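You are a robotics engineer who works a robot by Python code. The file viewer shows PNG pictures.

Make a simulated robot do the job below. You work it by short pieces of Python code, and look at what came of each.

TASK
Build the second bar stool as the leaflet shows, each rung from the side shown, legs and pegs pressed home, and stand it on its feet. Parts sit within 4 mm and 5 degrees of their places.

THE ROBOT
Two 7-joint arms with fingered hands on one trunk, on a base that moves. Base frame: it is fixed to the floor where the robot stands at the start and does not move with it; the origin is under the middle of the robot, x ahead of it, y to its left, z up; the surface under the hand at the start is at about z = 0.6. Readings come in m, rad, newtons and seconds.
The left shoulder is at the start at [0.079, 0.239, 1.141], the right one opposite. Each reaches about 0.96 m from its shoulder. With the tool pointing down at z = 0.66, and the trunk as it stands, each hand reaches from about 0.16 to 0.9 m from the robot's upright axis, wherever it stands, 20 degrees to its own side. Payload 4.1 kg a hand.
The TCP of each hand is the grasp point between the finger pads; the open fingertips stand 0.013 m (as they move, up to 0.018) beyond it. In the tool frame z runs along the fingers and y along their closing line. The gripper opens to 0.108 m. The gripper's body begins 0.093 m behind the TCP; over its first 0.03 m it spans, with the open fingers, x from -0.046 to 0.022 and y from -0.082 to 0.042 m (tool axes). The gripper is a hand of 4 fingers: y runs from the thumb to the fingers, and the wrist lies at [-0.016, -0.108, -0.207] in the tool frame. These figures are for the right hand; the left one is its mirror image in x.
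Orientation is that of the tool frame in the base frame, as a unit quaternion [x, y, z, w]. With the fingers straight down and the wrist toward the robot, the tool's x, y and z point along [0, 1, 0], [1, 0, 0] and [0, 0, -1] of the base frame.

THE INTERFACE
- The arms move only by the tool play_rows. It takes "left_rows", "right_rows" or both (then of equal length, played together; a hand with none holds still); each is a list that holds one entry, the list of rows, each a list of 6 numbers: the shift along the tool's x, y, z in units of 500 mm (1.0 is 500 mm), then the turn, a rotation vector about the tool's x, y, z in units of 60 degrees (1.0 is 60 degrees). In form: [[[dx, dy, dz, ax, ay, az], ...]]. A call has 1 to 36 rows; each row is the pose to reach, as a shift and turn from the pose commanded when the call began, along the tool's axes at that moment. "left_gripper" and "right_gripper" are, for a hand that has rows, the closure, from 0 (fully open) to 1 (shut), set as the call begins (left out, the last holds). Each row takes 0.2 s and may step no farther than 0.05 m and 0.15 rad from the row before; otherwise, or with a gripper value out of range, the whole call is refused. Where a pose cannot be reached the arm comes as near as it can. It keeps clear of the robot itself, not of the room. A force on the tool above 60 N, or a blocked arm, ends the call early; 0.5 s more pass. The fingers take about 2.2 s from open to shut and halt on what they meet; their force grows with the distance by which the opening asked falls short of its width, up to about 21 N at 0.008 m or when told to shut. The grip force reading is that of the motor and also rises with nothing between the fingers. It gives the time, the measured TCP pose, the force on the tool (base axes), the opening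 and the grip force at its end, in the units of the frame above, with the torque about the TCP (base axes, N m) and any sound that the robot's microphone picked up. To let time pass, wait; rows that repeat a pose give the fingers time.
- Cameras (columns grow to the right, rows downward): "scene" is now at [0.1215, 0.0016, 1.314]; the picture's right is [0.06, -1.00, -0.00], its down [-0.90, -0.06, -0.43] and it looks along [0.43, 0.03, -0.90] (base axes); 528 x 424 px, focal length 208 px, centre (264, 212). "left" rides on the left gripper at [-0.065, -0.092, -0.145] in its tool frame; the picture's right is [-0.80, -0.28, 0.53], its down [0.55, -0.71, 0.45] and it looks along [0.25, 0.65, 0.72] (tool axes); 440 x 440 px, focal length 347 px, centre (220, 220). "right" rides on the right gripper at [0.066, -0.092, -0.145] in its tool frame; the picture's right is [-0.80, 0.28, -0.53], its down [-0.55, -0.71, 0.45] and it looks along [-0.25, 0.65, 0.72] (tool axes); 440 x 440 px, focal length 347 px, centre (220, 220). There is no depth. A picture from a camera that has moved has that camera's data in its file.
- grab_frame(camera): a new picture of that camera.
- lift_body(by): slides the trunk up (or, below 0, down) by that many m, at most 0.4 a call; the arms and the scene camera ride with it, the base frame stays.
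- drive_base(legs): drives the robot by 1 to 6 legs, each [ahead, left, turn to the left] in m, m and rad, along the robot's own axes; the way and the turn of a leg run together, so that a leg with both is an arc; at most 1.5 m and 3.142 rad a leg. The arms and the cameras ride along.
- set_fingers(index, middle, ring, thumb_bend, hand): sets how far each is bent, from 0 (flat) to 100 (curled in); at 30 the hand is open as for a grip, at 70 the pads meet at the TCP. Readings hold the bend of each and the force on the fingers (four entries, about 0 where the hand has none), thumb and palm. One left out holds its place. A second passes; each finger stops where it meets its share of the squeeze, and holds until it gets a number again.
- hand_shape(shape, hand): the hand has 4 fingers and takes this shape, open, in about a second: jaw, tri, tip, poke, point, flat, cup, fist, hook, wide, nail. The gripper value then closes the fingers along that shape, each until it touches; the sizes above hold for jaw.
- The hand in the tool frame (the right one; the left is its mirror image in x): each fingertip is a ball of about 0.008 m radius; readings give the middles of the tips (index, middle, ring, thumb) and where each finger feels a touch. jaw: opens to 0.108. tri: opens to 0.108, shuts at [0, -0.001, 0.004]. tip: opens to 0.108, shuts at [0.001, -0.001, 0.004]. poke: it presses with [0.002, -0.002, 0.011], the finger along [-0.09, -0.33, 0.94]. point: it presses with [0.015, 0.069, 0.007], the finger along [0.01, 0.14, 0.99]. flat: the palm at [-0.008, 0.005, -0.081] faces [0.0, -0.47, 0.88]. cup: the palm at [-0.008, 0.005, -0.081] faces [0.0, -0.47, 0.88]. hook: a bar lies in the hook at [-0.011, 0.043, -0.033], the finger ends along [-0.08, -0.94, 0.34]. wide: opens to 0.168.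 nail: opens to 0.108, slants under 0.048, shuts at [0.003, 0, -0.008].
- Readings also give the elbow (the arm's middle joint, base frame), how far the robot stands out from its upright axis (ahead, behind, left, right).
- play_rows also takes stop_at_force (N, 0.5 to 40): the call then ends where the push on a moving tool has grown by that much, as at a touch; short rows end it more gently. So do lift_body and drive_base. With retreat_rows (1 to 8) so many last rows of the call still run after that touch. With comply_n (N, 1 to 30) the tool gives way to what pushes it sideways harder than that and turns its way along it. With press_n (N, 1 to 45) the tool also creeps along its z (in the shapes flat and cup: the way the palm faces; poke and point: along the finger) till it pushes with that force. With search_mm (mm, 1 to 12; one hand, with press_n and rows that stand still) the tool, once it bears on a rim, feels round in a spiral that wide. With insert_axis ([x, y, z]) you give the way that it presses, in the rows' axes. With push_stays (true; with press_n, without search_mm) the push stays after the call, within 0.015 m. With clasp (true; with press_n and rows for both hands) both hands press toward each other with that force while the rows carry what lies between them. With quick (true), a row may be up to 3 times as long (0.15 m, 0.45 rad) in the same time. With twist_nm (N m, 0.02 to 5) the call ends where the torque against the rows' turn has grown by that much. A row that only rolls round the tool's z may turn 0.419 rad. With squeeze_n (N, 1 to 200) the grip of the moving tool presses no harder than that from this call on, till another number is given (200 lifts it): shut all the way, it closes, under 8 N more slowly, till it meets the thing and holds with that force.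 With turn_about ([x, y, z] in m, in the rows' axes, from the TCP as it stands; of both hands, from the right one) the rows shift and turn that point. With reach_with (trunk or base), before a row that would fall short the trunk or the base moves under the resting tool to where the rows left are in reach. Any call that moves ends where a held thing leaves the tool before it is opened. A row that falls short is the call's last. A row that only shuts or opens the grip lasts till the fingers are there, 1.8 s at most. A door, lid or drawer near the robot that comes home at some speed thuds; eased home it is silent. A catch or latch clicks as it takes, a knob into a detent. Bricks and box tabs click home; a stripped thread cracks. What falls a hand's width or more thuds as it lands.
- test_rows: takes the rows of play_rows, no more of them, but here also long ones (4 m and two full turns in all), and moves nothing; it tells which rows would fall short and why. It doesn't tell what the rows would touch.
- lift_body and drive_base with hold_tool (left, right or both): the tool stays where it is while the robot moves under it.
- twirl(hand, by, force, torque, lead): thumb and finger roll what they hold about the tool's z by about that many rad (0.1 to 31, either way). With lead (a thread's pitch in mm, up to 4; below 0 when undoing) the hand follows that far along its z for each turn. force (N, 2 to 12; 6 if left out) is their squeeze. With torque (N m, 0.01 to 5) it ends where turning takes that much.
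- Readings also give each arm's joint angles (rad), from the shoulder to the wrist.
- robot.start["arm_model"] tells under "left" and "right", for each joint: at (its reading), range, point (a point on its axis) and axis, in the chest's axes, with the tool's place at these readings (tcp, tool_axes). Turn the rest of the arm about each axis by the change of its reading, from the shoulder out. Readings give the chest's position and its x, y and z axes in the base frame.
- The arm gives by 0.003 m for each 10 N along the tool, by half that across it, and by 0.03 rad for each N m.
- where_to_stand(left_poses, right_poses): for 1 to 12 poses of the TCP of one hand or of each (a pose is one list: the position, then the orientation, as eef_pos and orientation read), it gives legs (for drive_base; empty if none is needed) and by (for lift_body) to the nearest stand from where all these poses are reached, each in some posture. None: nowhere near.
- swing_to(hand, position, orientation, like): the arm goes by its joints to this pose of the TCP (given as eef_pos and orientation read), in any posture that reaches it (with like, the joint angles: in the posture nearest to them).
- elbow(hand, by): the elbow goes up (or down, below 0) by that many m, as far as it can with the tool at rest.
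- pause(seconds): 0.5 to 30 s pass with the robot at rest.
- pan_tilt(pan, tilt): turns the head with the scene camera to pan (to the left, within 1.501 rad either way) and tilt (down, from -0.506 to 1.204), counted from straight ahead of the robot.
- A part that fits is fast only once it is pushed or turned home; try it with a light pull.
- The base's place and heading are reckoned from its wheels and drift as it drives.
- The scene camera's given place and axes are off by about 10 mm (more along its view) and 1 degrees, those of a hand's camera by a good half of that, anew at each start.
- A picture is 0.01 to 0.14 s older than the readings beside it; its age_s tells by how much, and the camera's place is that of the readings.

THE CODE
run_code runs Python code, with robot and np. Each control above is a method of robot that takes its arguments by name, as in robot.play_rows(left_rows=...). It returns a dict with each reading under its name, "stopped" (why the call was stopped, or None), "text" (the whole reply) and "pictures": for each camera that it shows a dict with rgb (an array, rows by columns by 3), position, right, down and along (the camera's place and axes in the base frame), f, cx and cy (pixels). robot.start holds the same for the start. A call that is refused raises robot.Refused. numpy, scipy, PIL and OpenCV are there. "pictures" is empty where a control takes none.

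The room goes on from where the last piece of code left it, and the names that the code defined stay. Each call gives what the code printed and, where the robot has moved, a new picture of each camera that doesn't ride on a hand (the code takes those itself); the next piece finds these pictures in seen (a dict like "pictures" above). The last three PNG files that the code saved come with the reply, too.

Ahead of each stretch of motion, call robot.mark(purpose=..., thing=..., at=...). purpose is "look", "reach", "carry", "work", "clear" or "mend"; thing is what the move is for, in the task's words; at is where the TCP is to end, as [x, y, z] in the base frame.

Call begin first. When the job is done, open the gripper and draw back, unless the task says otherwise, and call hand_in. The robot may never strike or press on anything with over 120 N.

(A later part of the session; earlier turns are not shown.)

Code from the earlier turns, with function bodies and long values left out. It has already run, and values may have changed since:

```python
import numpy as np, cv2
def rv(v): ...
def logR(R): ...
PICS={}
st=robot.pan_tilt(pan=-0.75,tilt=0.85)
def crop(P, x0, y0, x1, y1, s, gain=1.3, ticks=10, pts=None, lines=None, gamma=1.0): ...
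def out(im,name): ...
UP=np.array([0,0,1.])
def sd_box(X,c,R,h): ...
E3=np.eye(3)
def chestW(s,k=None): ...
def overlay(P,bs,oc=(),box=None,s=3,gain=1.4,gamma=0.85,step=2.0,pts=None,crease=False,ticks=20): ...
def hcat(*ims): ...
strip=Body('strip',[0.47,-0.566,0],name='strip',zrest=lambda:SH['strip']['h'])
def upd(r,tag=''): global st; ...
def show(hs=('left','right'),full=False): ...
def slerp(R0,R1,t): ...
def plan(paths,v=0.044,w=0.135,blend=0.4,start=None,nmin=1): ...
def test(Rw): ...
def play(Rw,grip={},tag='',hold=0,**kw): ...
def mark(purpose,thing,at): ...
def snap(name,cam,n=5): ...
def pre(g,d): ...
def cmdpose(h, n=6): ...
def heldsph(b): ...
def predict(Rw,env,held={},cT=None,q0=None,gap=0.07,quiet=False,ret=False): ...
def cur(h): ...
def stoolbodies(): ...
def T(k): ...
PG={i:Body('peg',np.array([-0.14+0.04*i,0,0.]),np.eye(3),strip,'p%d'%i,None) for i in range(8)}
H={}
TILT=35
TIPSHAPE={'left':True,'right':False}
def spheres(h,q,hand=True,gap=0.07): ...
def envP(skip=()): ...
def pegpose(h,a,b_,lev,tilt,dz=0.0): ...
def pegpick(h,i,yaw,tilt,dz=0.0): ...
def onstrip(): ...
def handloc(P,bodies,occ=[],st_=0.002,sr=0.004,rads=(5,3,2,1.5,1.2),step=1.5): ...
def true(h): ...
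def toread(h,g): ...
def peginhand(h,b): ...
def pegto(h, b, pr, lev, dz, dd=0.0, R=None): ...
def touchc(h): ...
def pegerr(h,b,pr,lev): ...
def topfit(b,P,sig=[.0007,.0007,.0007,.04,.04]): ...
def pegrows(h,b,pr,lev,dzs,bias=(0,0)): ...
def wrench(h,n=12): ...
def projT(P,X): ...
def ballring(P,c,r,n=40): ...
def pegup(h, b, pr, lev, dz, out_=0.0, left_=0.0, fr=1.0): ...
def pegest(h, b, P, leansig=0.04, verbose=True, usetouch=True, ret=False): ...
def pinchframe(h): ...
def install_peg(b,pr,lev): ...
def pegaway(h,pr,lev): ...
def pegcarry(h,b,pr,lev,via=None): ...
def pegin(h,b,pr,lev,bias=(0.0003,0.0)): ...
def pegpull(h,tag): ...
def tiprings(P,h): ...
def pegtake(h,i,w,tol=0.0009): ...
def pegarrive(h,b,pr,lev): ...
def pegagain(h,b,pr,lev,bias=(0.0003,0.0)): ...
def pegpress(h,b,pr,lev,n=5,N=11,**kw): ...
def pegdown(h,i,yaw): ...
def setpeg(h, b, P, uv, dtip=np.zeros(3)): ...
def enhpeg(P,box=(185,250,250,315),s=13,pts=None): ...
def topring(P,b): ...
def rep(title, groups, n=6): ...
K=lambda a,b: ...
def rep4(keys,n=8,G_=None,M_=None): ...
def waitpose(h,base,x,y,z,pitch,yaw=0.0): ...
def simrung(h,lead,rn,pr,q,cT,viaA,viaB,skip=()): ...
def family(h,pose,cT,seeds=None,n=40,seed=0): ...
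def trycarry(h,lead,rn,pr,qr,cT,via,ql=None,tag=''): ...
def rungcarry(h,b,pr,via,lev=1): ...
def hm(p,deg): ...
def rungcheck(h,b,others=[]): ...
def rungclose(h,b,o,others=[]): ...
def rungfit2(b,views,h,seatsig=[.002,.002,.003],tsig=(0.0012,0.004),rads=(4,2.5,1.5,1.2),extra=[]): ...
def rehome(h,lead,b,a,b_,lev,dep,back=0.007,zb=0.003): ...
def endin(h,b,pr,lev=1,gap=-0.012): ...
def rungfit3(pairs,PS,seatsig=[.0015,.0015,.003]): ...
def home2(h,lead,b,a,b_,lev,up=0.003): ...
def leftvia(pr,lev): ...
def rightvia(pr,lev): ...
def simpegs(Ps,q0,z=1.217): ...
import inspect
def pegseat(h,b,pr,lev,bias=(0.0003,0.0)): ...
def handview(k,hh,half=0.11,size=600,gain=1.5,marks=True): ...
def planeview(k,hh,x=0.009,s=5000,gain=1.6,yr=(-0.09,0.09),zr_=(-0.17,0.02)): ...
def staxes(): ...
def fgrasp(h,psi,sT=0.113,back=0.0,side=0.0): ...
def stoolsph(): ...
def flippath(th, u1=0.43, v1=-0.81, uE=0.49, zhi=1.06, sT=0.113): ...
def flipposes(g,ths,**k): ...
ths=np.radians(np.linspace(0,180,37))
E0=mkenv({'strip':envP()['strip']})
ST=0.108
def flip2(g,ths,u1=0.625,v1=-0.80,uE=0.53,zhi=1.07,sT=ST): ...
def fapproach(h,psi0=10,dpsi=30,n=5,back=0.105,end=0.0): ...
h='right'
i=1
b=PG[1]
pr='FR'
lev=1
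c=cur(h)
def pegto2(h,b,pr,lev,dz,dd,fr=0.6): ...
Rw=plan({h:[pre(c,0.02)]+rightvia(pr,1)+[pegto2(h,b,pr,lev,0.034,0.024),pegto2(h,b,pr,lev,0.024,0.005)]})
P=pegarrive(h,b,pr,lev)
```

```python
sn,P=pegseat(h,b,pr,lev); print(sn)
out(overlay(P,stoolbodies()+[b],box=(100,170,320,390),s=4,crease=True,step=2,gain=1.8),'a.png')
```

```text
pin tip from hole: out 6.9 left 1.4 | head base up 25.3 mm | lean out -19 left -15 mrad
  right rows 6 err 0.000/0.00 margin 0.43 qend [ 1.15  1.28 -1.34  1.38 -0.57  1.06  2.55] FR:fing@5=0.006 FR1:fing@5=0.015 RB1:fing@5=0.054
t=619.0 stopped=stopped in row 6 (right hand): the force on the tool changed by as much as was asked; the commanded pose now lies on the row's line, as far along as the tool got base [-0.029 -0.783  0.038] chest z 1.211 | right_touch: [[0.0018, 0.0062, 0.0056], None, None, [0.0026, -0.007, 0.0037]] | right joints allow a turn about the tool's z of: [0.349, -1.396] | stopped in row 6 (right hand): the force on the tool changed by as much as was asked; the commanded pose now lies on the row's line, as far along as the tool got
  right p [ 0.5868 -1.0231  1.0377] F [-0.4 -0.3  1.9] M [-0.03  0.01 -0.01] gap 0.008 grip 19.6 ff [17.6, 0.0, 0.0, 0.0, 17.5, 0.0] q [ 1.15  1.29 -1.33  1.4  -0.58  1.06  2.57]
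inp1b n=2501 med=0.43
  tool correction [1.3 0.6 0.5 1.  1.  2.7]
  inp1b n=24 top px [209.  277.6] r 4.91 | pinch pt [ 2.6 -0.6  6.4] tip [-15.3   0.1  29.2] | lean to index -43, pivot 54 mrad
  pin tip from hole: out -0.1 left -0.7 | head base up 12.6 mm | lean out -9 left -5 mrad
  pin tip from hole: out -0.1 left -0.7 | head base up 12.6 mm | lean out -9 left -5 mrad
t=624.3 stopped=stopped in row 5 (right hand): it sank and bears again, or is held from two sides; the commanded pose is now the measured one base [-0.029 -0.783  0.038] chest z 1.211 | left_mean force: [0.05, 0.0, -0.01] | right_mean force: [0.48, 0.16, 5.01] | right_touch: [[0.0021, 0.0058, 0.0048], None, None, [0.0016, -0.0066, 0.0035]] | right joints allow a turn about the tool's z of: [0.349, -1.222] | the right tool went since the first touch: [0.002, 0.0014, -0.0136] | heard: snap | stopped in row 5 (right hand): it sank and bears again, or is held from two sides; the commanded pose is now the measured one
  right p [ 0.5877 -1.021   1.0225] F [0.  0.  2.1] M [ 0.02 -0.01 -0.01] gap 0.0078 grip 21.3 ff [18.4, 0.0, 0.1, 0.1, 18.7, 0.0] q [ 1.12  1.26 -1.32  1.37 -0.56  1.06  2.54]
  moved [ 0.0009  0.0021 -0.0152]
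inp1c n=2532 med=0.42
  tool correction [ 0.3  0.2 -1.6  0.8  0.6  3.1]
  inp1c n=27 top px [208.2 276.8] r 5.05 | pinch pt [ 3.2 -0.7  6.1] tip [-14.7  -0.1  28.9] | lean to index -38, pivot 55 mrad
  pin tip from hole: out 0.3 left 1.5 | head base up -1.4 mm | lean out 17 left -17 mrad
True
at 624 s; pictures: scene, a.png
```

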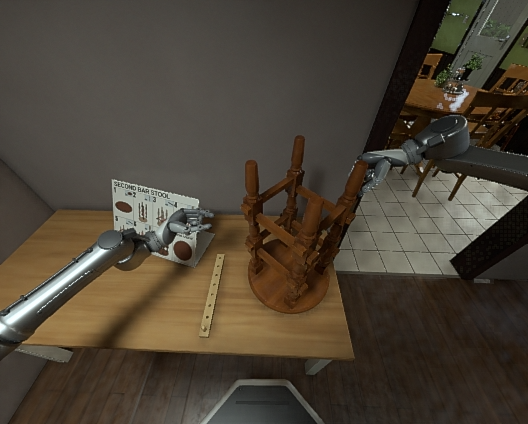

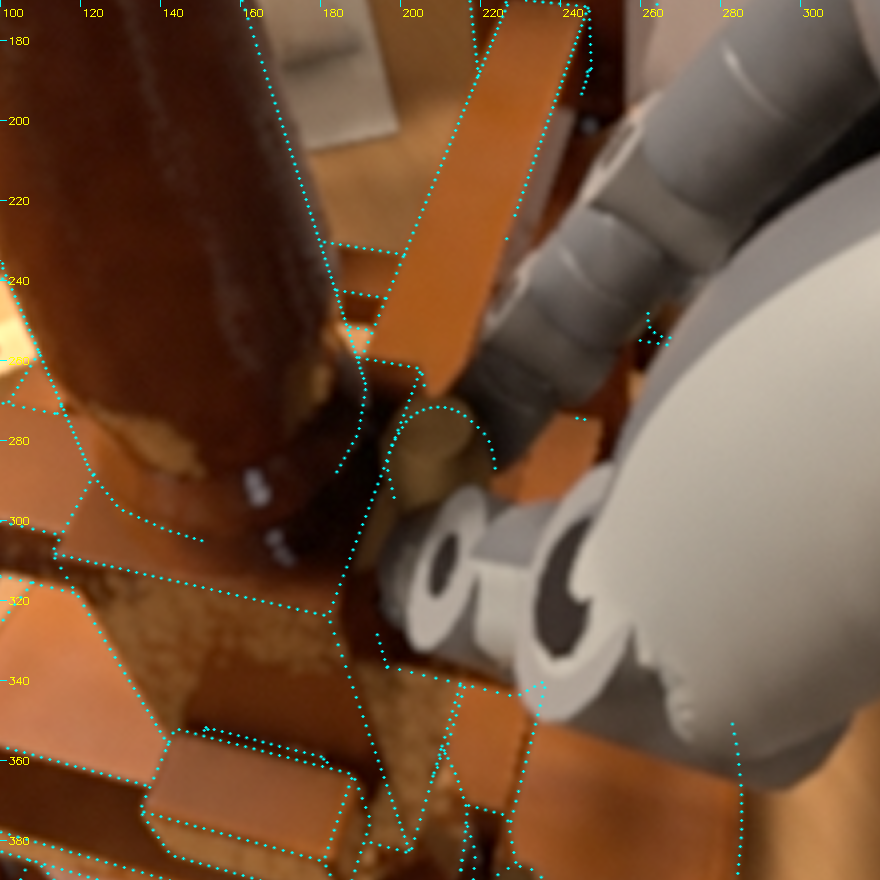

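```python
held=pegpull(h,'p1'); print('holds',held)
if held:
    install_peg(b,pr,lev); H.pop(h)
    first,v1=pegaway(h,pr,lev); i=0
    Rw=plan({h:v1+rightvia('FR',1)[::-1]+[pegpick(h,i,25,TILT,0.06),pegpick(h,i,25,TILT,0.035)]},start={h:first[-1]}); Rw={h:first+Rw[h]}
    predict(Rw,envP((i,)),{},gap=0.026); test(Rw)
```

```text
t=625.5 stopped=stopped in row 4 (right hand): the force on the tool changed by as much as was asked; the commanded pose now lies on the row's line, as far along as the tool got base [-0.029 -0.783  0.038] chest z 1.211 | right_touch: [[0.0012, 0.0055, 0.0051], None, None, [0.0022, -0.0074, 0.0031]] | right joints allow a turn about the tool's z of: [0.349, -1.222] | stopped in row 4 (right hand): the force on the tool changed by as much as was asked; the commanded pose now lies on the row's line, as far along as the tool got
  right p [ 0.5879 -1.021   1.0244] F [-0.4 -0.1 -1.5] M [ 0.02 -0.03 -0.01] gap 0.0077 grip 21.4 ff [17.9, 0.0, 0.0, 0.1, 17.4, 0.0] q [ 1.12  1.27 -1.32  1.38 -0.56  1.06  2.54]
  rose 1.9 mm
holds True
  right rows 27 err 0.000/0.00 margin 0.30 qend [ 0.59  0.3  -1.68  1.67 -0.27 -0.74  2.01] FL:palm@19=0.037 FR:fing@0=0.004 FR0:palm@19=0.032 FL0:fing@18=0.036 FR1:fing@0=0.010 RB1:fing@0=0.048 PFR1:fing@0=0.004 strip:fing@26=0.045 body:wr@23=0.050
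  test: every row is in reach
at 626 s; pictures: scene
```

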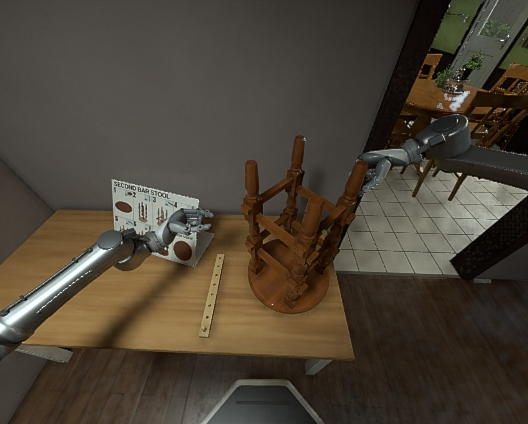

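```python
mark('reach','peg',Rw[h][-1][0]); play(Rw,grip={h:0.76},tag='over p0'); show((h,))
b=PG[0]
P=snap('pk0r1',h); handloc(P,[strip]+onstrip(),[])
out(overlay(P,[strip]+onstrip(),s=2),'a.png')
```

```text
t=632.8 stopped=None base [-0.029 -0.783  0.038] chest z 1.211 | right joints allow a turn about the tool's z of: [1.396, -5.76]
  right p [ 0.327  -0.5827  0.671 ] F [-0.4 -0.   0.9] M [-0.    0.01  0.01] gap 0.026 grip 0.1 ff [0.1, 0.0, 0.0, 0.0, 0.1, 0.0] q [ 0.6   0.3  -1.68  1.68 -0.27 -0.75  2.01]
pk0r1 n=130 med=0.10
  tool correction [-0.2  0.8 -1.1  0.8  1.3  3.8]
at 633 s; pictures: scene, a.png
```

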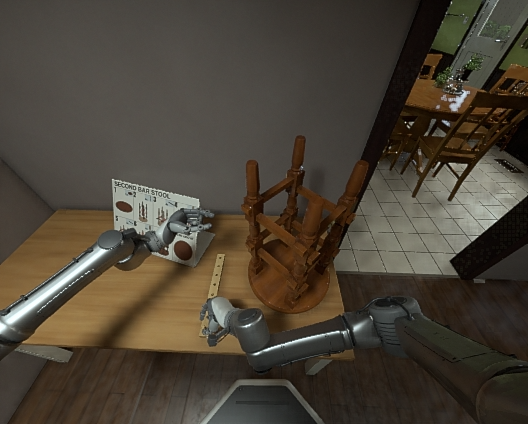

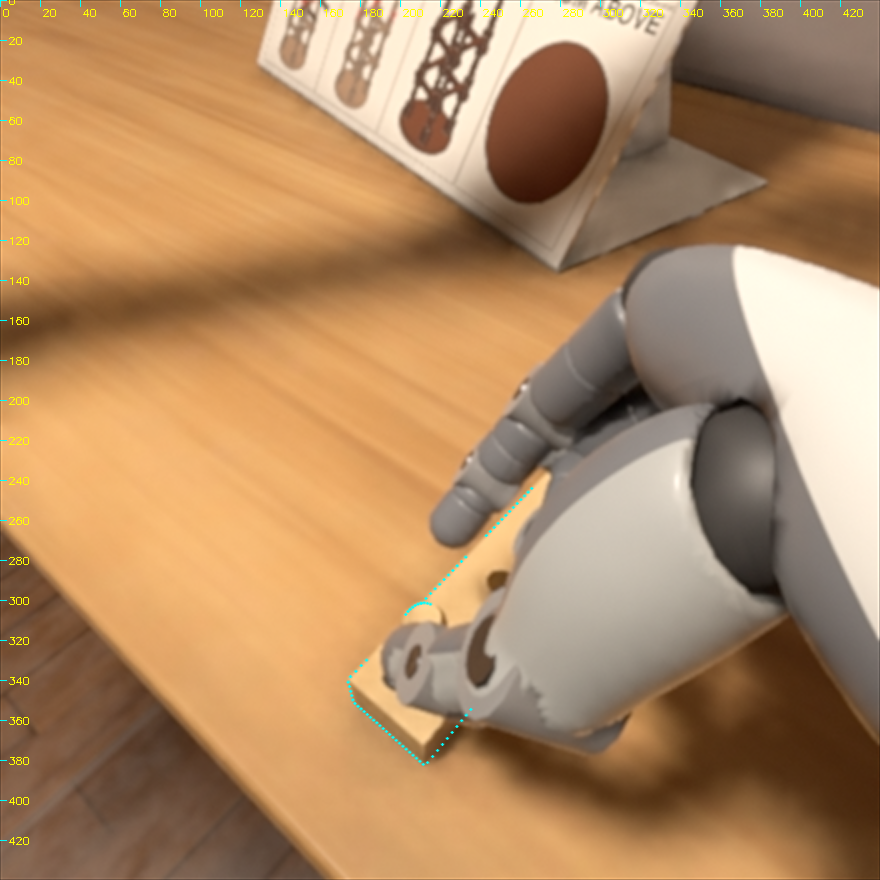

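```python
w,P=pegdown(h,i,25); print(w)
def topcol(h,b,P):
    tp,tR=true(h); p_,R_=b.pose(); bb=b.copy(); bb.t,bb.R,bb.parent=tR.T@(p_-tp),tR.T@R_,h
    u=pegest(h,bb,P,0.03,ret=True).mean(0); print('top',u.round(1),'normalised col %.1f'%(u[0]+(u[1]-275)*0.39)); return u
u=topcol(h,b,P)
out(hcat(crop(PICS['pk3r3'],190,255,250,315,12,gain=1.3),overlay(P,[strip]+onstrip(),box=(190,255,250,315),s=12,step=2,gain=1.1)),'a.png')
```

```text
right rows 4 err 0.000/0.00 margin 0.67 qend [ 0.54  0.27 -1.67  1.54 -0.35 -0.64  2.04] strip:fing@3=0.010 body:wr@0=0.055
t=634.2 stopped=None base [-0.029 -0.783  0.038] chest z 1.211 | right joints allow a turn about the tool's z of: [1.396, -5.76]
  right p [ 0.325  -0.5775  0.637 ] F [-0.4 -0.6  0.7] M [ 0.    0.01 -0.03] gap 0.026 grip 0.1 ff [0.1, 0.0, 0.1, 0.1, 0.0, 0.0] q [ 0.54  0.26 -1.67  1.54 -0.35 -0.65  2.04]
pk0r2 n=141 med=0.15
  tool correction [-1.1  1.1 -1.   1.9  3.4  4.1]
  peg centre from pinch (tool mm) [-0.6 -1.  -1.6] world [-0.3 -1.7  0.9] axis in pinch frame [ 0.575  0.005 -0.818]
[-0.0003 -0.0017  0.0009]
  pk0r2 n=47 top px [218.7 278.4] r 5.31 | pinch pt [-1.2 -1.1  2.9] tip [-19.1  -2.3  25.6] | lean to index 26, pivot 56 mrad
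top [218.7 278.4] normalised col 220.0
at 634 s; pictures: scene, a.png
```

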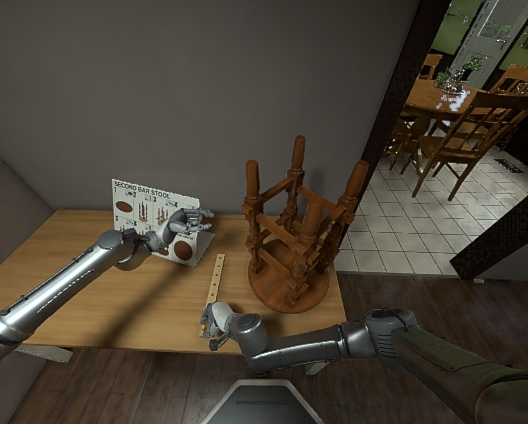

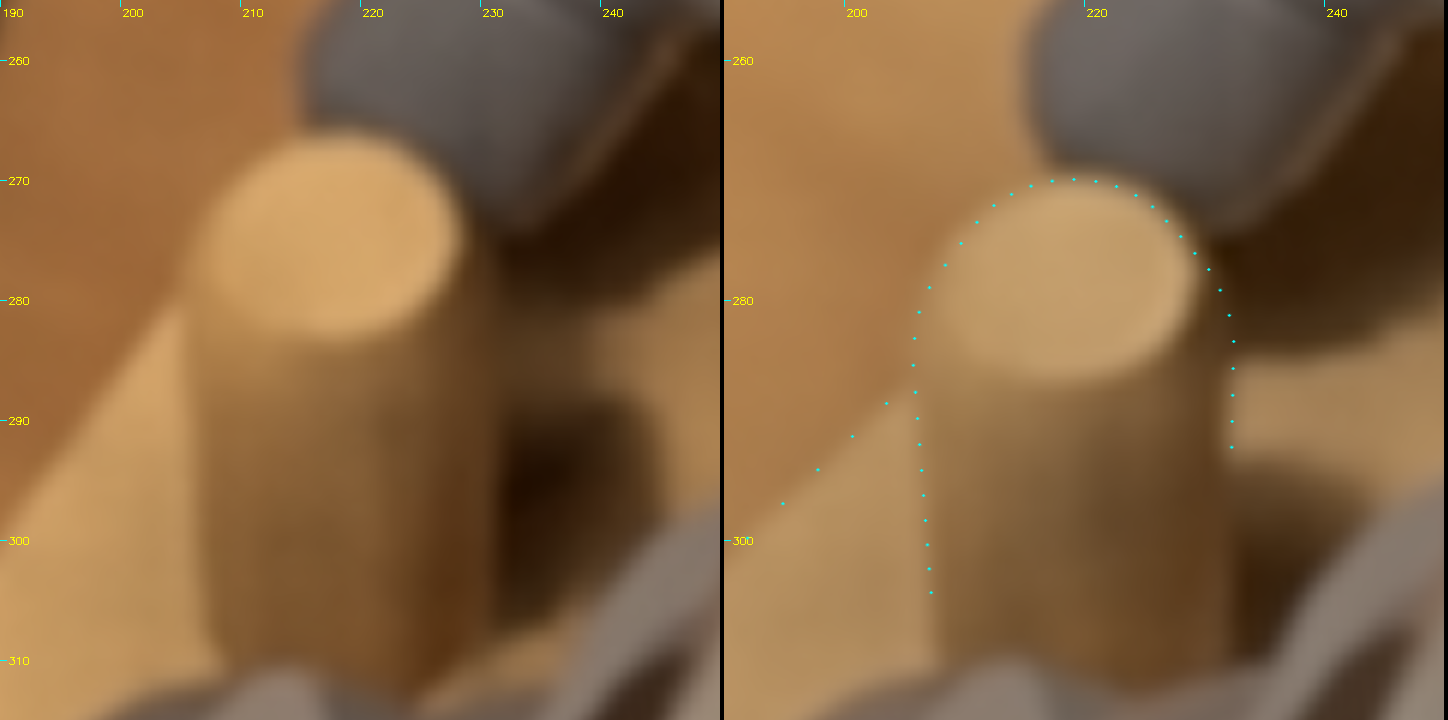

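```python
c=cur(h); play({h:[(c[0]+np.array([-0.0006,-0.0020,0.0]),c[1])]},tag='centre p0'); show((h,))
P=snap('pk0r2b',h); handloc(P,[strip]+onstrip(),[]); w=peginhand(h,b); u=topcol(h,b,P); nc=u[0]+(u[1]-275)*0.39
if 215.3<nc<217.8 and abs(u[1]-275.5)<3: ok=pegtake(h,i,np.zeros(3)); print(ok)
```

```text
t=634.6 stopped=None base [-0.029 -0.783  0.038] chest z 1.211 | right joints allow a turn about the tool's z of: [1.396, -5.76]
  right p [ 0.3247 -0.5802  0.6378] F [0.7 0.  0.3] M [-0.03 -0.03  0.  ] gap 0.026 grip 0.0 ff [0.0, 0.1, 0.1, 0.0, 0.1, 0.0] q [ 0.54  0.27 -1.67  1.54 -0.35 -0.65  2.04]
pk0r2b n=138 med=0.13
  tool correction [-0.7  1.   0.6 -0.5  2.   4.7]
  peg centre from pinch (tool mm) [ 0.5  0.5 -1.1] world [ 0.5 -0.1  1.2] axis in pinch frame [ 0.575  0.004 -0.818]
  pk0r2b n=45 top px [217.4 275.1] r 5.12 | pinch pt [0.1 0.7 3.7] tip [-17.4  -0.4  26.8] | lean to index 19, pivot 33 mrad
top [217.4 275.1] normalised col 217.4
pk0r3 n=144 med=0.13
  tool correction [-0.7  1.   0.6 -0.5  2.3  4.6]
  peg centre from pinch (tool mm) [ 0.4  0.5 -1. ] world [ 0.5 -0.   1.1] axis in pinch frame [ 0.575  0.004 -0.818]
t=636.1 stopped=None base [-0.029 -0.783  0.038] chest z 1.211 | left_mean force: [0.02, 0.03, 0.13] | right_mean force: [-0.14, 0.15, 0.11] | right_touch: [[0.002, 0.007, 0.0047], None, None, [0.0003, -0.0067, 0.0027]] | right joints allow a turn about the tool's z of: [1.396, -5.76]
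  right p [ 0.3247 -0.58    0.6378] F [ 0.3 -0.1  0.3] M [-0.01  0.02  0.01] gap 0.0104 grip 19.9 ff [18.2, 0.0, 0.0, 0.1, 18.0, 0.0] q [ 0.54  0.27 -1.67  1.54 -0.35 -0.65  2.04]
     tips [[0.0011, 0.0122, 0.004], [-0.0094, -0.0027, -0.0563], [-0.0267, -0.0074, -0.0654], [0.0007, -0.0125, 0.003]] bend [67.0, 96.0, 98.0, 67.0]
  pk0r3 n=45 top px [217.4 275.1] r 5.13 | pinch pt [0.1 0.7 3.7] tip [-17.3  -0.4  26.9] | lean to index 21, pivot 31 mrad
  pk0r4 n=48 top px [216.8 275.9] r 5.27 | pinch pt [0.  0.2 3.8] tip [-17.7  -1.1  26.8] | lean to index 27, pivot 45 mrad
  top moved px [-0.6  0.7]
True
at 636 s; pictures: scene, a.png
```

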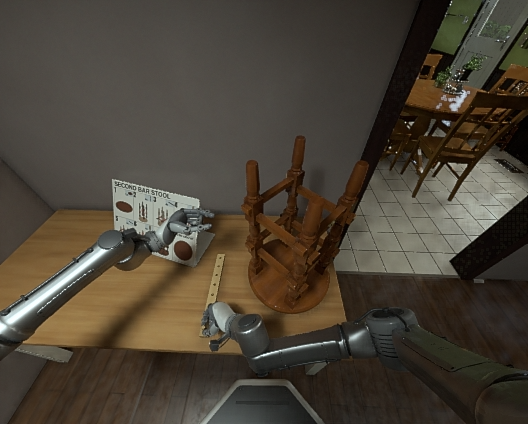

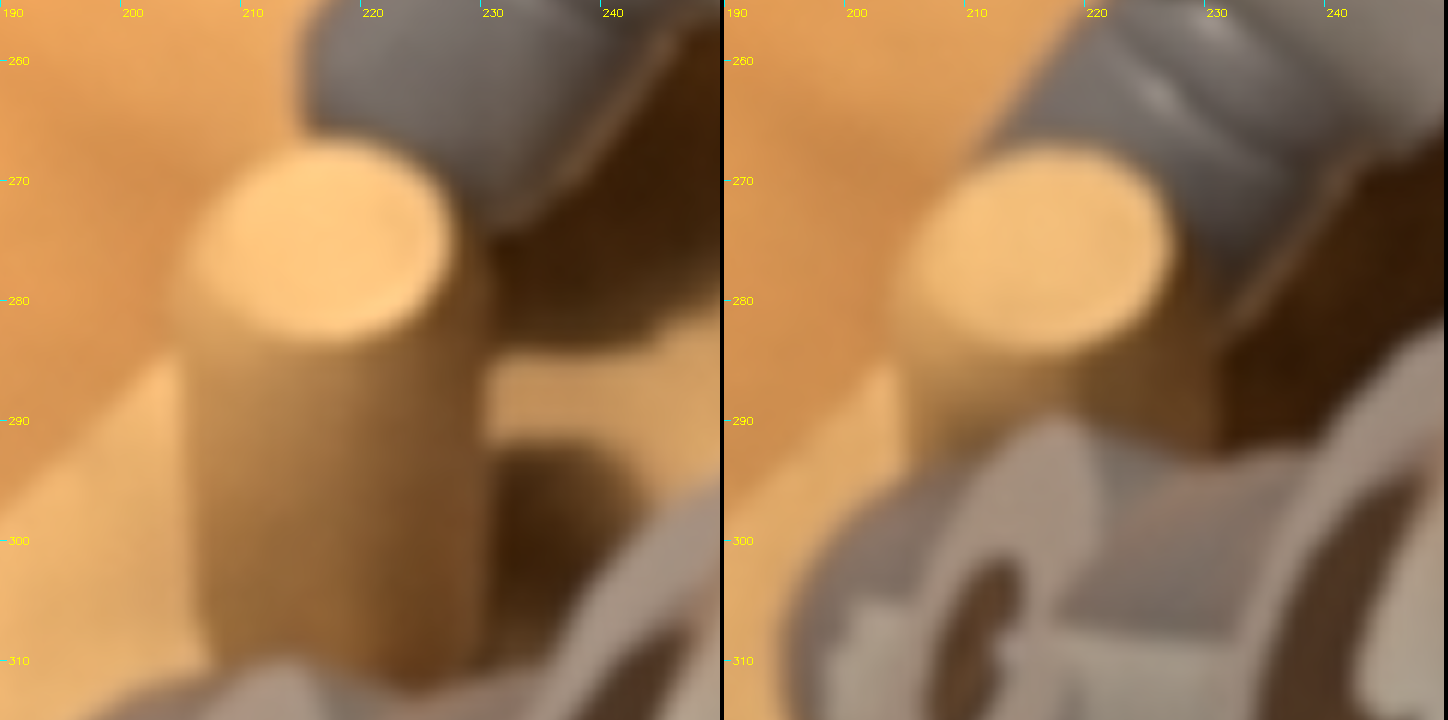

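```python
pr='LB'; lev=1
Rw=pegcarry(h,b,pr,lev,via=rightvia(pr,1))
qe,W=predict(Rw,envP((i,)),H,gap=0.012,ret=True); ok=test(Rw)
bad=[(k,v) for k,v in W[h]['worst'].items() if v[0]<0.003]
print(bad)
if ok and not bad and W[h]['margin']>0.15:
    mark('carry','peg to the upper rung',Rw[h][-1][0]); play(Rw,tag='carry p0'); show((h,))
    P=pegarrive(h,b,pr,lev)
```

```text
right rows 31 err 0.000/0.00 margin 0.31 qend [ 1.34  0.82 -1.37  0.86 -0.62  1.12  2.6 ] BR:held@30=0.007 FL:palm@9=0.037 FR0:palm@8=0.033 FL0:palm@9=0.036 FR1:held@24=0.045 RB1:held@30=0.050 LB1:held@30=0.009 PRB1:held@30=0.040 PFR1:held@24=0.053 strip:fing@0=0.015 body:wr@4=0.051
  test: every row is in reach
[]
t=642.8 stopped=None base [-0.029 -0.783  0.038] chest z 1.212 | right_touch: [[0.0015, 0.0079, 0.0035], None, None, [0.0011, -0.0059, 0.0028]] | right joints allow a turn about the tool's z of: [0.349, -0.524]
  right p [ 0.7148 -0.8895  1.0492] F [ 0.1  0.6 -0.6] M [-0.02 -0.02  0.02] gap 0.0104 grip 20.2 ff [18.2, 0.0, 0.1, 0.1, 18.3, 0.0] q [ 1.34  0.83 -1.35  0.88 -0.64  1.12  2.61]
inp0a n=1464 med=0.42
  tool correction [ 0.3 -0.8 -0.7  2.2  0.3  5.5]
  inp0a n=22 top px [219.  275.3] r 4.93 | pinch pt [-0.3  1.1  3.6] tip [-17.    0.4  27.3] | lean to index 6, pivot 3 mrad
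  top moved px since the pick [1.6 0.2]
  pin tip from hole: out 7.3 left -0.4 | head base up 25.3 mm | lean out -2 left 6 mrad
at 643 s; pictures: scene, a.png
```

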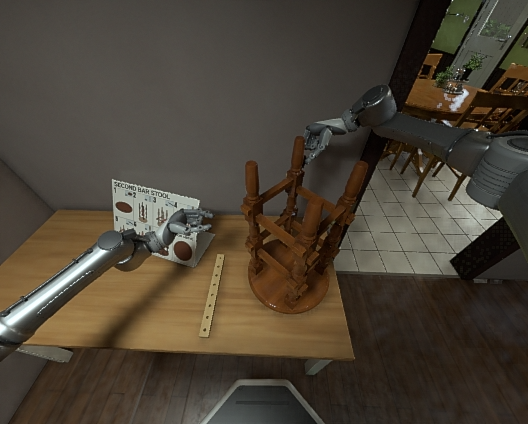

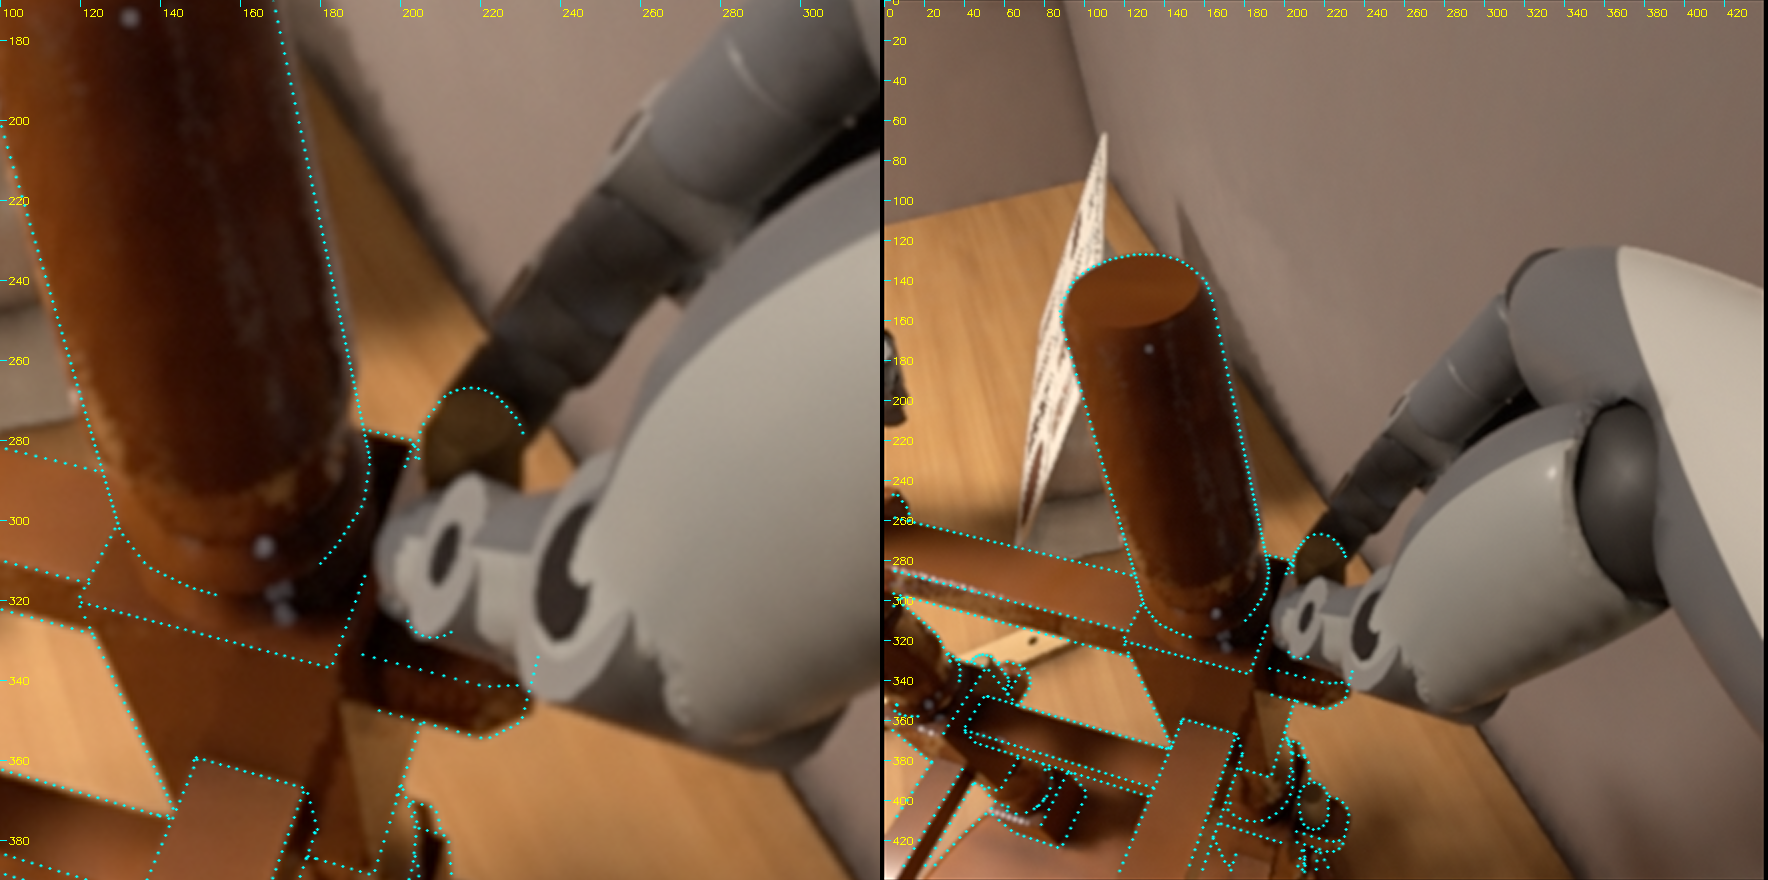

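```python
sn,P=pegseat(h,b,pr,lev,bias=(0.0003,0.0004)); print(sn)
out(overlay(P,stoolbodies()+[b],box=(100,170,320,390),s=4,crease=True,step=2,gain=1.8),'a.png')
```

```text
pin tip from hole: out 7.3 left -0.4 | head base up 25.3 mm | lean out -2 left 6 mrad
  right rows 6 err 0.000/0.00 margin 0.40 qend [ 1.31  0.82 -1.37  0.89 -0.61  1.08  2.58] BR:fing@5=0.003 RB1:fing@5=0.053 LB1:fing@5=0.014 PRB1:fing@5=0.034
t=644.6 stopped=None base [-0.029 -0.783  0.038] chest z 1.212 | right_touch: [[0.0012, 0.0078, 0.0042], None, None, [0.0009, -0.0064, 0.0035]] | right joints allow a turn about the tool's z of: [0.349, -0.524]
  right p [ 0.7105 -0.8842  1.0326] F [-0.8  0.4  4.3] M [0.05 0.01 0.01] gap 0.0102 grip 19.9 ff [18.9, 0.0, 0.0, 0.1, 18.8, 0.0] q [ 1.31  0.83 -1.35  0.91 -0.64  1.08  2.6 ]
inp0b n=1531 med=0.40
  tool correction [-0.  -0.8 -0.1  2.3 -0.3  1.9]
  inp0b n=16 top px [214.6 277. ] r 4.88 | pinch pt [0.6 0.3 5.9] tip [-16.2  -0.3  29.5] | lean to index 3, pivot 6 mrad
  pin tip from hole: out 0.3 left 0.6 | head base up 8.0 mm | lean out -0 left 3 mrad
  pin tip from hole: out 0.3 left 0.6 | head base up 8.0 mm | lean out -0 left 3 mrad
t=647.4 stopped=None base [-0.029 -0.783  0.038] chest z 1.212 | left_mean force: [-0.04, 0.05, -0.13] | right_mean force: [-0.11, -0.1, 9.9] | right_touch: [[0.0017, 0.0085, 0.0032], None, None, [0.0007, -0.0059, 0.0028]] | right joints allow a turn about the tool's z of: [0.349, -0.524] | heard: snap
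  right p [ 0.7107 -0.8846  1.0217] F [-1.7 -0.6 13.6] M [0.01 0.04 0.01] gap 0.0104 grip 21.5 ff [21.5, 0.1, 0.1, 0.1, 23.9, 0.0] q [ 1.3   0.81 -1.35  0.89 -0.64  1.08  2.58]
  moved [ 0.0003 -0.0004 -0.0109]
inp0c n=1525 med=0.43
  tool correction [ 0.8 -0.4 -0.8  3.1 -2.   2.1]
  inp0c n=23 top px [222.3 275.2] r 4.56 | pinch pt [-1.6  1.6  2.9] tip [-18.    0.7  26.7] | lean to index 12, pivot -8 mrad
  pin tip from hole: out 0.4 left 1.1 | head base up -1.8 mm | lean out 3 left -1 mrad
True
at 647 s; pictures: scene, a.png
```

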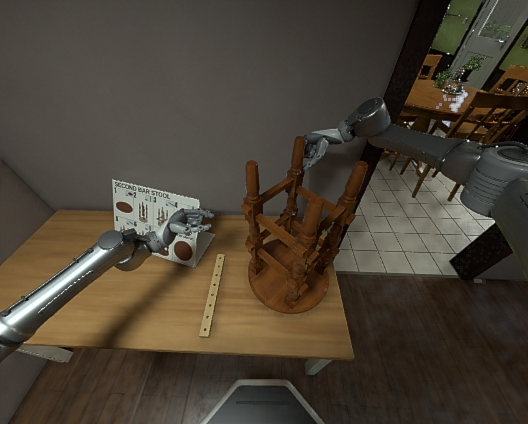

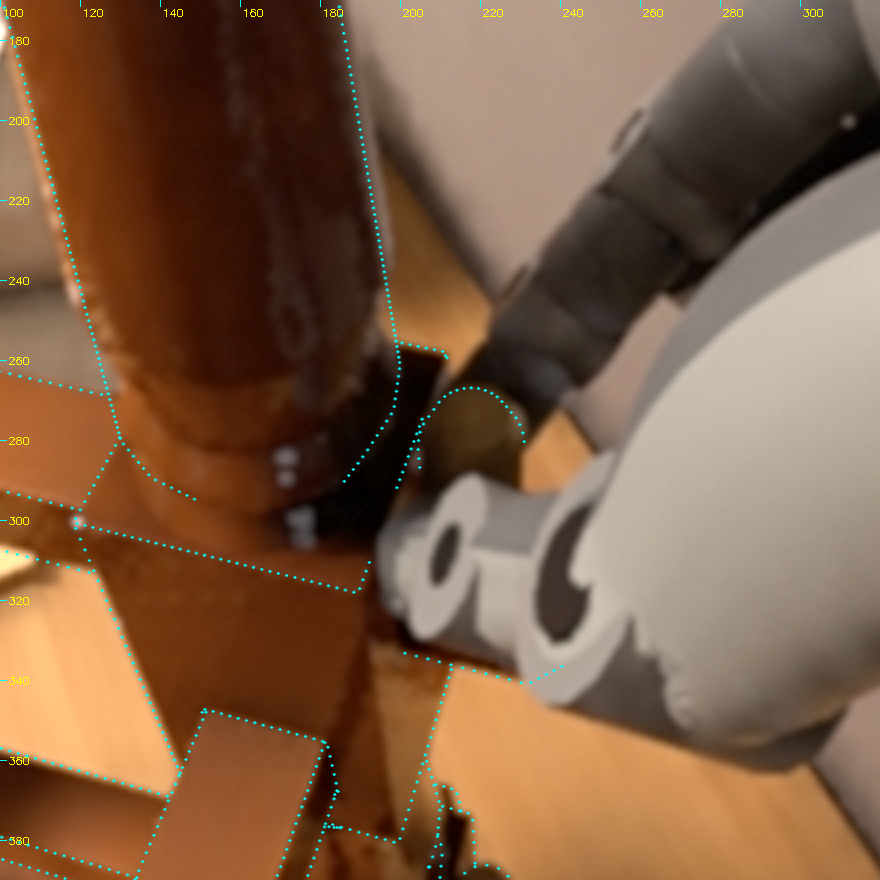

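```python
held=pegpull(h,'p0'); print('holds',held)
if held:
    install_peg(b,pr,lev); H.pop(h)
first,v1=pegaway('right','LB',1)
wr_=fgrasp('right',25,ST,0.17); wr_=(np.r_[wr_[0][:2],0.86],wr_[1]); print(wr_[0])
Rw=plan({'right':v1+[rightvia('LB',1)[-1],(np.array([0.635,-1.12,0.97]),slerp(rightvia('LB',1)[-1][1],wr_[1],0.5) if False else rightvia('LB',1)[-1][1]),wr_]},start={'right':first[-1]}); RwR={'right':first+Rw['right']}
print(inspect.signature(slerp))
qe=predict(RwR,envP(),{},gap=0.026)
TIPSHAPE['left']=TIPSHAPE['right']=False
apL=fapproach('left',10,28); apR=fapproach('right',10,12)
cT=chestW(st)
qe2=predict(plan({'left':apL[:1],'right':apR[:1]},start={'left':cur('left'),'right':wr_}),envP(),{},cT,qe,0.108)
qe3=predict({'left':fapproach('left',10,28,12),'right':fapproach('right',10,12,12)},envP(),{},cT,qe2,0.108)
g={hh:fgrasp(hh,10,ST) for hh in ('left','right')}; o,Ts=flip2(g,ths); qe4,W=predict(o,E0,{},cT,qe3,0.01,False,True)
TIPSHAPE['left']=TIPSHAPE['right']=True
```

```text
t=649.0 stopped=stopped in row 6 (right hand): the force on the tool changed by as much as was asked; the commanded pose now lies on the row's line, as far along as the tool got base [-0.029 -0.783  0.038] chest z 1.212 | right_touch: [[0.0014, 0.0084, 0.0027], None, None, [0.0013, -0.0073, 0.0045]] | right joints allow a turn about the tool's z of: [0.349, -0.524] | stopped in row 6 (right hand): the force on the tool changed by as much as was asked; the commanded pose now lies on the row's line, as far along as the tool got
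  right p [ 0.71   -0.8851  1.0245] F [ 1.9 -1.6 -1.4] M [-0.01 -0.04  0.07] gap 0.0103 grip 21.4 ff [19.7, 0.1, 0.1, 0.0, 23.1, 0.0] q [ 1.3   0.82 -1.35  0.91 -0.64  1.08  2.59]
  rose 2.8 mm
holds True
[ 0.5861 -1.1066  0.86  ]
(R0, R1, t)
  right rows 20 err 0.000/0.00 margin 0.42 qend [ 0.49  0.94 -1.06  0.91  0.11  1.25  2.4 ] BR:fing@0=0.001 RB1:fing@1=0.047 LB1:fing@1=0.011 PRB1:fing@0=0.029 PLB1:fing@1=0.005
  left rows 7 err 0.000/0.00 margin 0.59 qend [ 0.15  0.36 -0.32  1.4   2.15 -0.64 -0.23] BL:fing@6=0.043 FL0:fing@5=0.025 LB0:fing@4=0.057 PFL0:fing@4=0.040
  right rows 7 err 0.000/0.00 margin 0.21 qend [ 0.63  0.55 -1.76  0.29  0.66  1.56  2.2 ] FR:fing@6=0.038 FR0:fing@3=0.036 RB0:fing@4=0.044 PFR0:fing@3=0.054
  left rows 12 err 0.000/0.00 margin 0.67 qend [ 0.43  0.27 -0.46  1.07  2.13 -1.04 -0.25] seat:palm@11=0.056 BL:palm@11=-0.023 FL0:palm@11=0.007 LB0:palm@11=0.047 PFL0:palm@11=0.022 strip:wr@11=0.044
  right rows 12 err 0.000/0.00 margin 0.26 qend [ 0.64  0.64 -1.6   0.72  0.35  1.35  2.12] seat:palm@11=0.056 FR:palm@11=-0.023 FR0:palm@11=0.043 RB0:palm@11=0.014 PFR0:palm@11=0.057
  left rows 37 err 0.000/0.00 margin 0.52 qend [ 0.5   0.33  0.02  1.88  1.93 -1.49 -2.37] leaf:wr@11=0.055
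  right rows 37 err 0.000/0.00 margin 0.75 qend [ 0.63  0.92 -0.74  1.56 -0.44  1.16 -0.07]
at 649 s; pictures: scene
```

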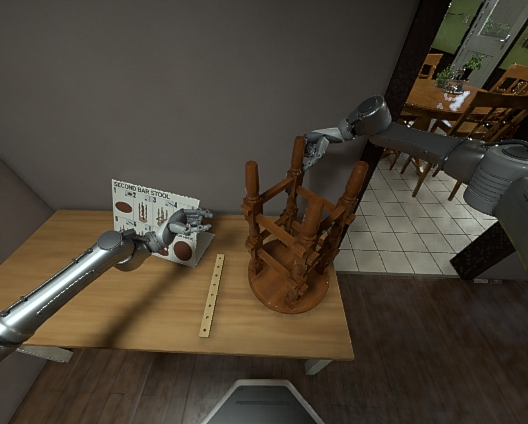

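```python
def stoolclear(Ts,W,cT,Xs=None):
    Xs,rs=stoolsph(); worst={}
    E=dict(E0); 
    for k,(t,R) in enumerate(Ts):
        X=t+Xs@R.T; d={n:(f(X)-rs).min() for n,(f,_) in E.items()}
        Xc=(X-cT[0])@cT[1]
        d['chest']=(sd_box(Xc,np.array([0.0,0,-0.35]),E3,np.array([0.15,0.20,0.48]))-rs).min()
        d['head']=(np.linalg.norm(Xc-[0.05,0,0.2],axis=1)-0.13-rs).min()
        for hh in W:
            C,r,nm=spheres(hh,W[hh]['Q'][k],gap=0.01); m=~np.isin(nm,('fing','palm')); D=np.linalg.norm(Xc[:,None]-C[m][None],axis=2)-rs[:,None]-r[m][None]
            j=np.unravel_index(D.argmin(),D.shape); d[hh+':'+str(np.array(nm)[m][j[1]])]=D.min()
        for n,v in d.items():
            if n not in worst or v<worst[n][0]: worst[n]=(v,k)
    print('  stool:',' '.join('%s@%d=%.3f'%(n,v[1],v[0]) for n,v in worst.items() if v[0]<0.2))
wr_=fgrasp('right',38,ST,0.17); wr_=(np.r_[wr_[0][:2],0.86],wr_[1]); print(wr_[0])
vb=rightvia('LB',1)[-1]
Rw=plan({'right':v1+[vb,(np.array([0.625,-1.11,0.965]),slerp(vb[1],wr_[1],0.5)),wr_]},start={'right':first[-1]}); RwR={'right':first+Rw['right']}
qe=predict(RwR,envP(),{},gap=0.026)
TIPSHAPE['left']=TIPSHAPE['right']=False
print('open at the waiting poses'); predict({'left':[cur('left')],'right':[wr_]},envP(),{},cT,qe,0.108)
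apL=fapproach('left',10,28); apR=fapproach('right',10,28)
qe2=predict(plan({'left':apL[:1],'right':apR[:1]},start={'left':cur('left'),'right':wr_}),envP(),{},cT,qe,0.108)
qe3=predict({'left':fapproach('left',10,28,12),'right':fapproach('right',10,28,12)},envP(),{},cT,qe2,0.108)
for kw in (dict(),dict(u1=0.61,v1=-0.81),):
    o,Ts=flip2(g,ths,**kw); qe4,W=predict(o,E0,{},cT,qe3,0.01,False,True); stoolclear(Ts,W,cT)
TIPSHAPE['left']=TIPSHAPE['right']=True
for hh in ('left','right'):
    try: c_=cmdpose(hh); print(hh,(c_[0]-cur(hh)[0]).round(4),logR(cur(hh)[1].T@c_[1]).round(4))
    except Exception as e: print('cmdpose',e)
```

```text
[ 0.5613 -1.1095  0.86  ]
  right rows 18 err 0.000/0.00 margin 0.42 qend [ 0.23  1.03 -0.84  1.29  0.19  0.9   2.28] BR:fing@0=0.001 FR1:fing@8=0.053 RB1:fing@1=0.047 LB1:fing@1=0.011 PRB1:fing@0=0.029 PLB1:fing@1=0.005
open at the waiting poses
  left rows 1 err 0.000/0.00 margin 0.56 qend [ 0.18  0.89 -0.42  1.95  2.18 -0.31  0.29] 
  right rows 1 err 0.000/0.00 margin 0.73 qend [ 0.23  1.03 -0.84  1.29  0.19  0.9   2.28] 
  left rows 7 err 0.000/0.00 margin 0.59 qend [ 0.15  0.36 -0.32  1.4   2.15 -0.64 -0.23] BL:fing@6=0.043 FL0:fing@5=0.025 LB0:fing@4=0.057 PFL0:fing@4=0.040
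  right rows 7 err 0.000/0.00 margin 0.74 qend [ 0.3   0.74 -0.95  0.94  0.18  1.01  2.14] FR:fing@6=0.043 FR0:fing@3=0.038 RB0:fing@4=0.044 PFR0:fing@3=0.054
  left rows 12 err 0.000/0.00 margin 0.67 qend [ 0.43  0.27 -0.46  1.07  2.13 -1.04 -0.25] seat:palm@11=0.056 BL:palm@11=-0.023 FL0:palm@11=0.007 LB0:palm@11=0.047 PFL0:palm@11=0.022 strip:wr@11=0.044
  right rows 12 err 0.000/0.00 margin 0.59 qend [ 0.55  0.59 -1.27  0.63  0.03  1.37  2.25] seat:palm@11=0.056 FR:palm@11=-0.023 FR0:palm@11=0.043 RB0:palm@11=0.014 PFR0:palm@11=0.057
  left rows 37 err 0.000/0.00 margin 0.52 qend [ 0.5   0.33  0.02  1.88  1.93 -1.49 -2.37] leaf:wr@11=0.055
  right rows 37 err 0.000/0.00 margin 0.68 qend [ 0.54  0.76 -0.48  1.51 -0.69  1.29  0.11] 
  stool: bwall@10=0.062 table@0=0.038 leaf@13=0.117 strip@36=0.080 chest@22=0.079 head@15=0.185 left:l7@0=0.028 right:l7@0=0.028
  left rows 37 err 0.000/0.00 margin 0.54 qend [ 0.5   0.32 -0.    1.89  1.92 -1.47 -2.37] 
  right rows 37 err 0.000/0.00 margin 0.69 qend [ 0.53  0.76 -0.46  1.5  -0.69  1.31  0.11] 
  stool: bwall@10=0.077 table@0=0.038 leaf@13=0.126 strip@36=0.088 chest@22=0.064 head@15=0.174 left:l7@0=0.028 right:l7@0=0.028
left [-0.0009  0.0008 -0.0005] [0.0021 0.0035 0.0027]
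right [-0.001   0.0006 -0.0007] [-0.002  -0.0012  0.    ]
at 649 s; pictures: scene
```

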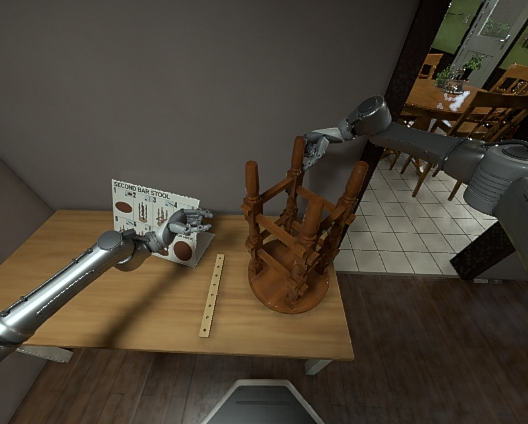

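```python
print(test(RwR))
mark('clear','last peg',wr_[0]); play(RwR,grip={'right':0.76},tag='clear p0'); show(('right',))
mark('reach','stool',apL[0][0])
upd(robot.hand_shape(shape='jaw',hand='right'),'jaw'); upd(robot.hand_shape(shape='jaw',hand='left'),'jaw')
TIPSHAPE['left']=TIPSHAPE['right']=False
Rw=plan({'left':apL[:1],'right':apR[:1]}); qe,W=predict(Rw,envP(),{},gap=0.108,ret=True)
if test(Rw) and all(v[0]>0.015 for hh in W for v in W[hh]['worst'].values()):
    play(Rw,tag='beside legs'); show(('left','right'))
    PL=snap('fl1','left'); handloc(PL,stoolbodies(),[]); PR=snap('fr1','right'); handloc(PR,stoolbodies(),[])
    out(hcat(overlay(PL,stoolbodies(),s=2,crease=True,step=3,gain=1.4),overlay(PR,stoolbodies(),s=2,crease=True,step=3,gain=1.4)),'a.png')
```

```text
test: every row is in reach
True
t=654.6 stopped=None base [-0.029 -0.783  0.038] chest z 1.213 | right joints allow a turn about the tool's z of: [0.698, -1.047]
  right p [ 0.5613 -1.1084  0.8591] F [-1.1  0.2  0. ] M [-0.02 -0.01 -0.01] gap 0.027 grip 0.2 ff [0.0, 0.1, 0.0, 0.1, 0.0, 0.0] q [ 0.22  1.02 -0.82  1.3   0.18  0.89  2.28]
  left rows 7 err 0.000/0.00 margin 0.60 qend [ 0.16  0.36 -0.32  1.39  2.15 -0.65 -0.23] BL:fing@6=0.043 FL0:fing@5=0.025 LB0:fing@4=0.057 PFL0:fing@4=0.040
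  right rows 7 err 0.000/0.00 margin 0.74 qend [ 0.3   0.73 -0.95  0.93  0.17  1.01  2.14] FR:fing@6=0.043 FR0:fing@3=0.038 RB0:fing@4=0.044 PFR0:fing@3=0.054
  test: every row is in reach
t=659.2 stopped=None base [-0.029 -0.783  0.038] chest z 1.213 | left joints allow a turn about the tool's z of: [0.873, -2.618] | right joints allow a turn about the tool's z of: [0.873, -0.349]
  left p [ 0.5473 -0.6869  0.7355] F [ 0.3  0.4 -0.8] M [-0.02  0.01 -0.02] gap 0.1044 grip 0.0 ff [0.0, 0.1, 0.1, 0.0, 0.0, 0.0] q [ 0.15  0.37 -0.31  1.39  2.15 -0.66 -0.23]
  right p [ 0.5601 -1.0433  0.7397] F [ 0.8 -0.  -0.7] M [-0.02 -0.    0.  ] gap 0.105 grip 0.1 ff [0.1, 0.0, 0.0, 0.0, 0.1, 0.0] q [ 0.29  0.74 -0.94  0.97  0.17  0.98  2.14]
fl1 n=1818 med=0.42
  tool correction [-1.6 -1.1 -0.8  1.5  3.  -1.9]
fr1 n=1602 med=0.53
  tool correction [ 0.8 -1.7 -1.2 -1.5 -5.8  6.2]
at 659 s; pictures: scene, a.png
```

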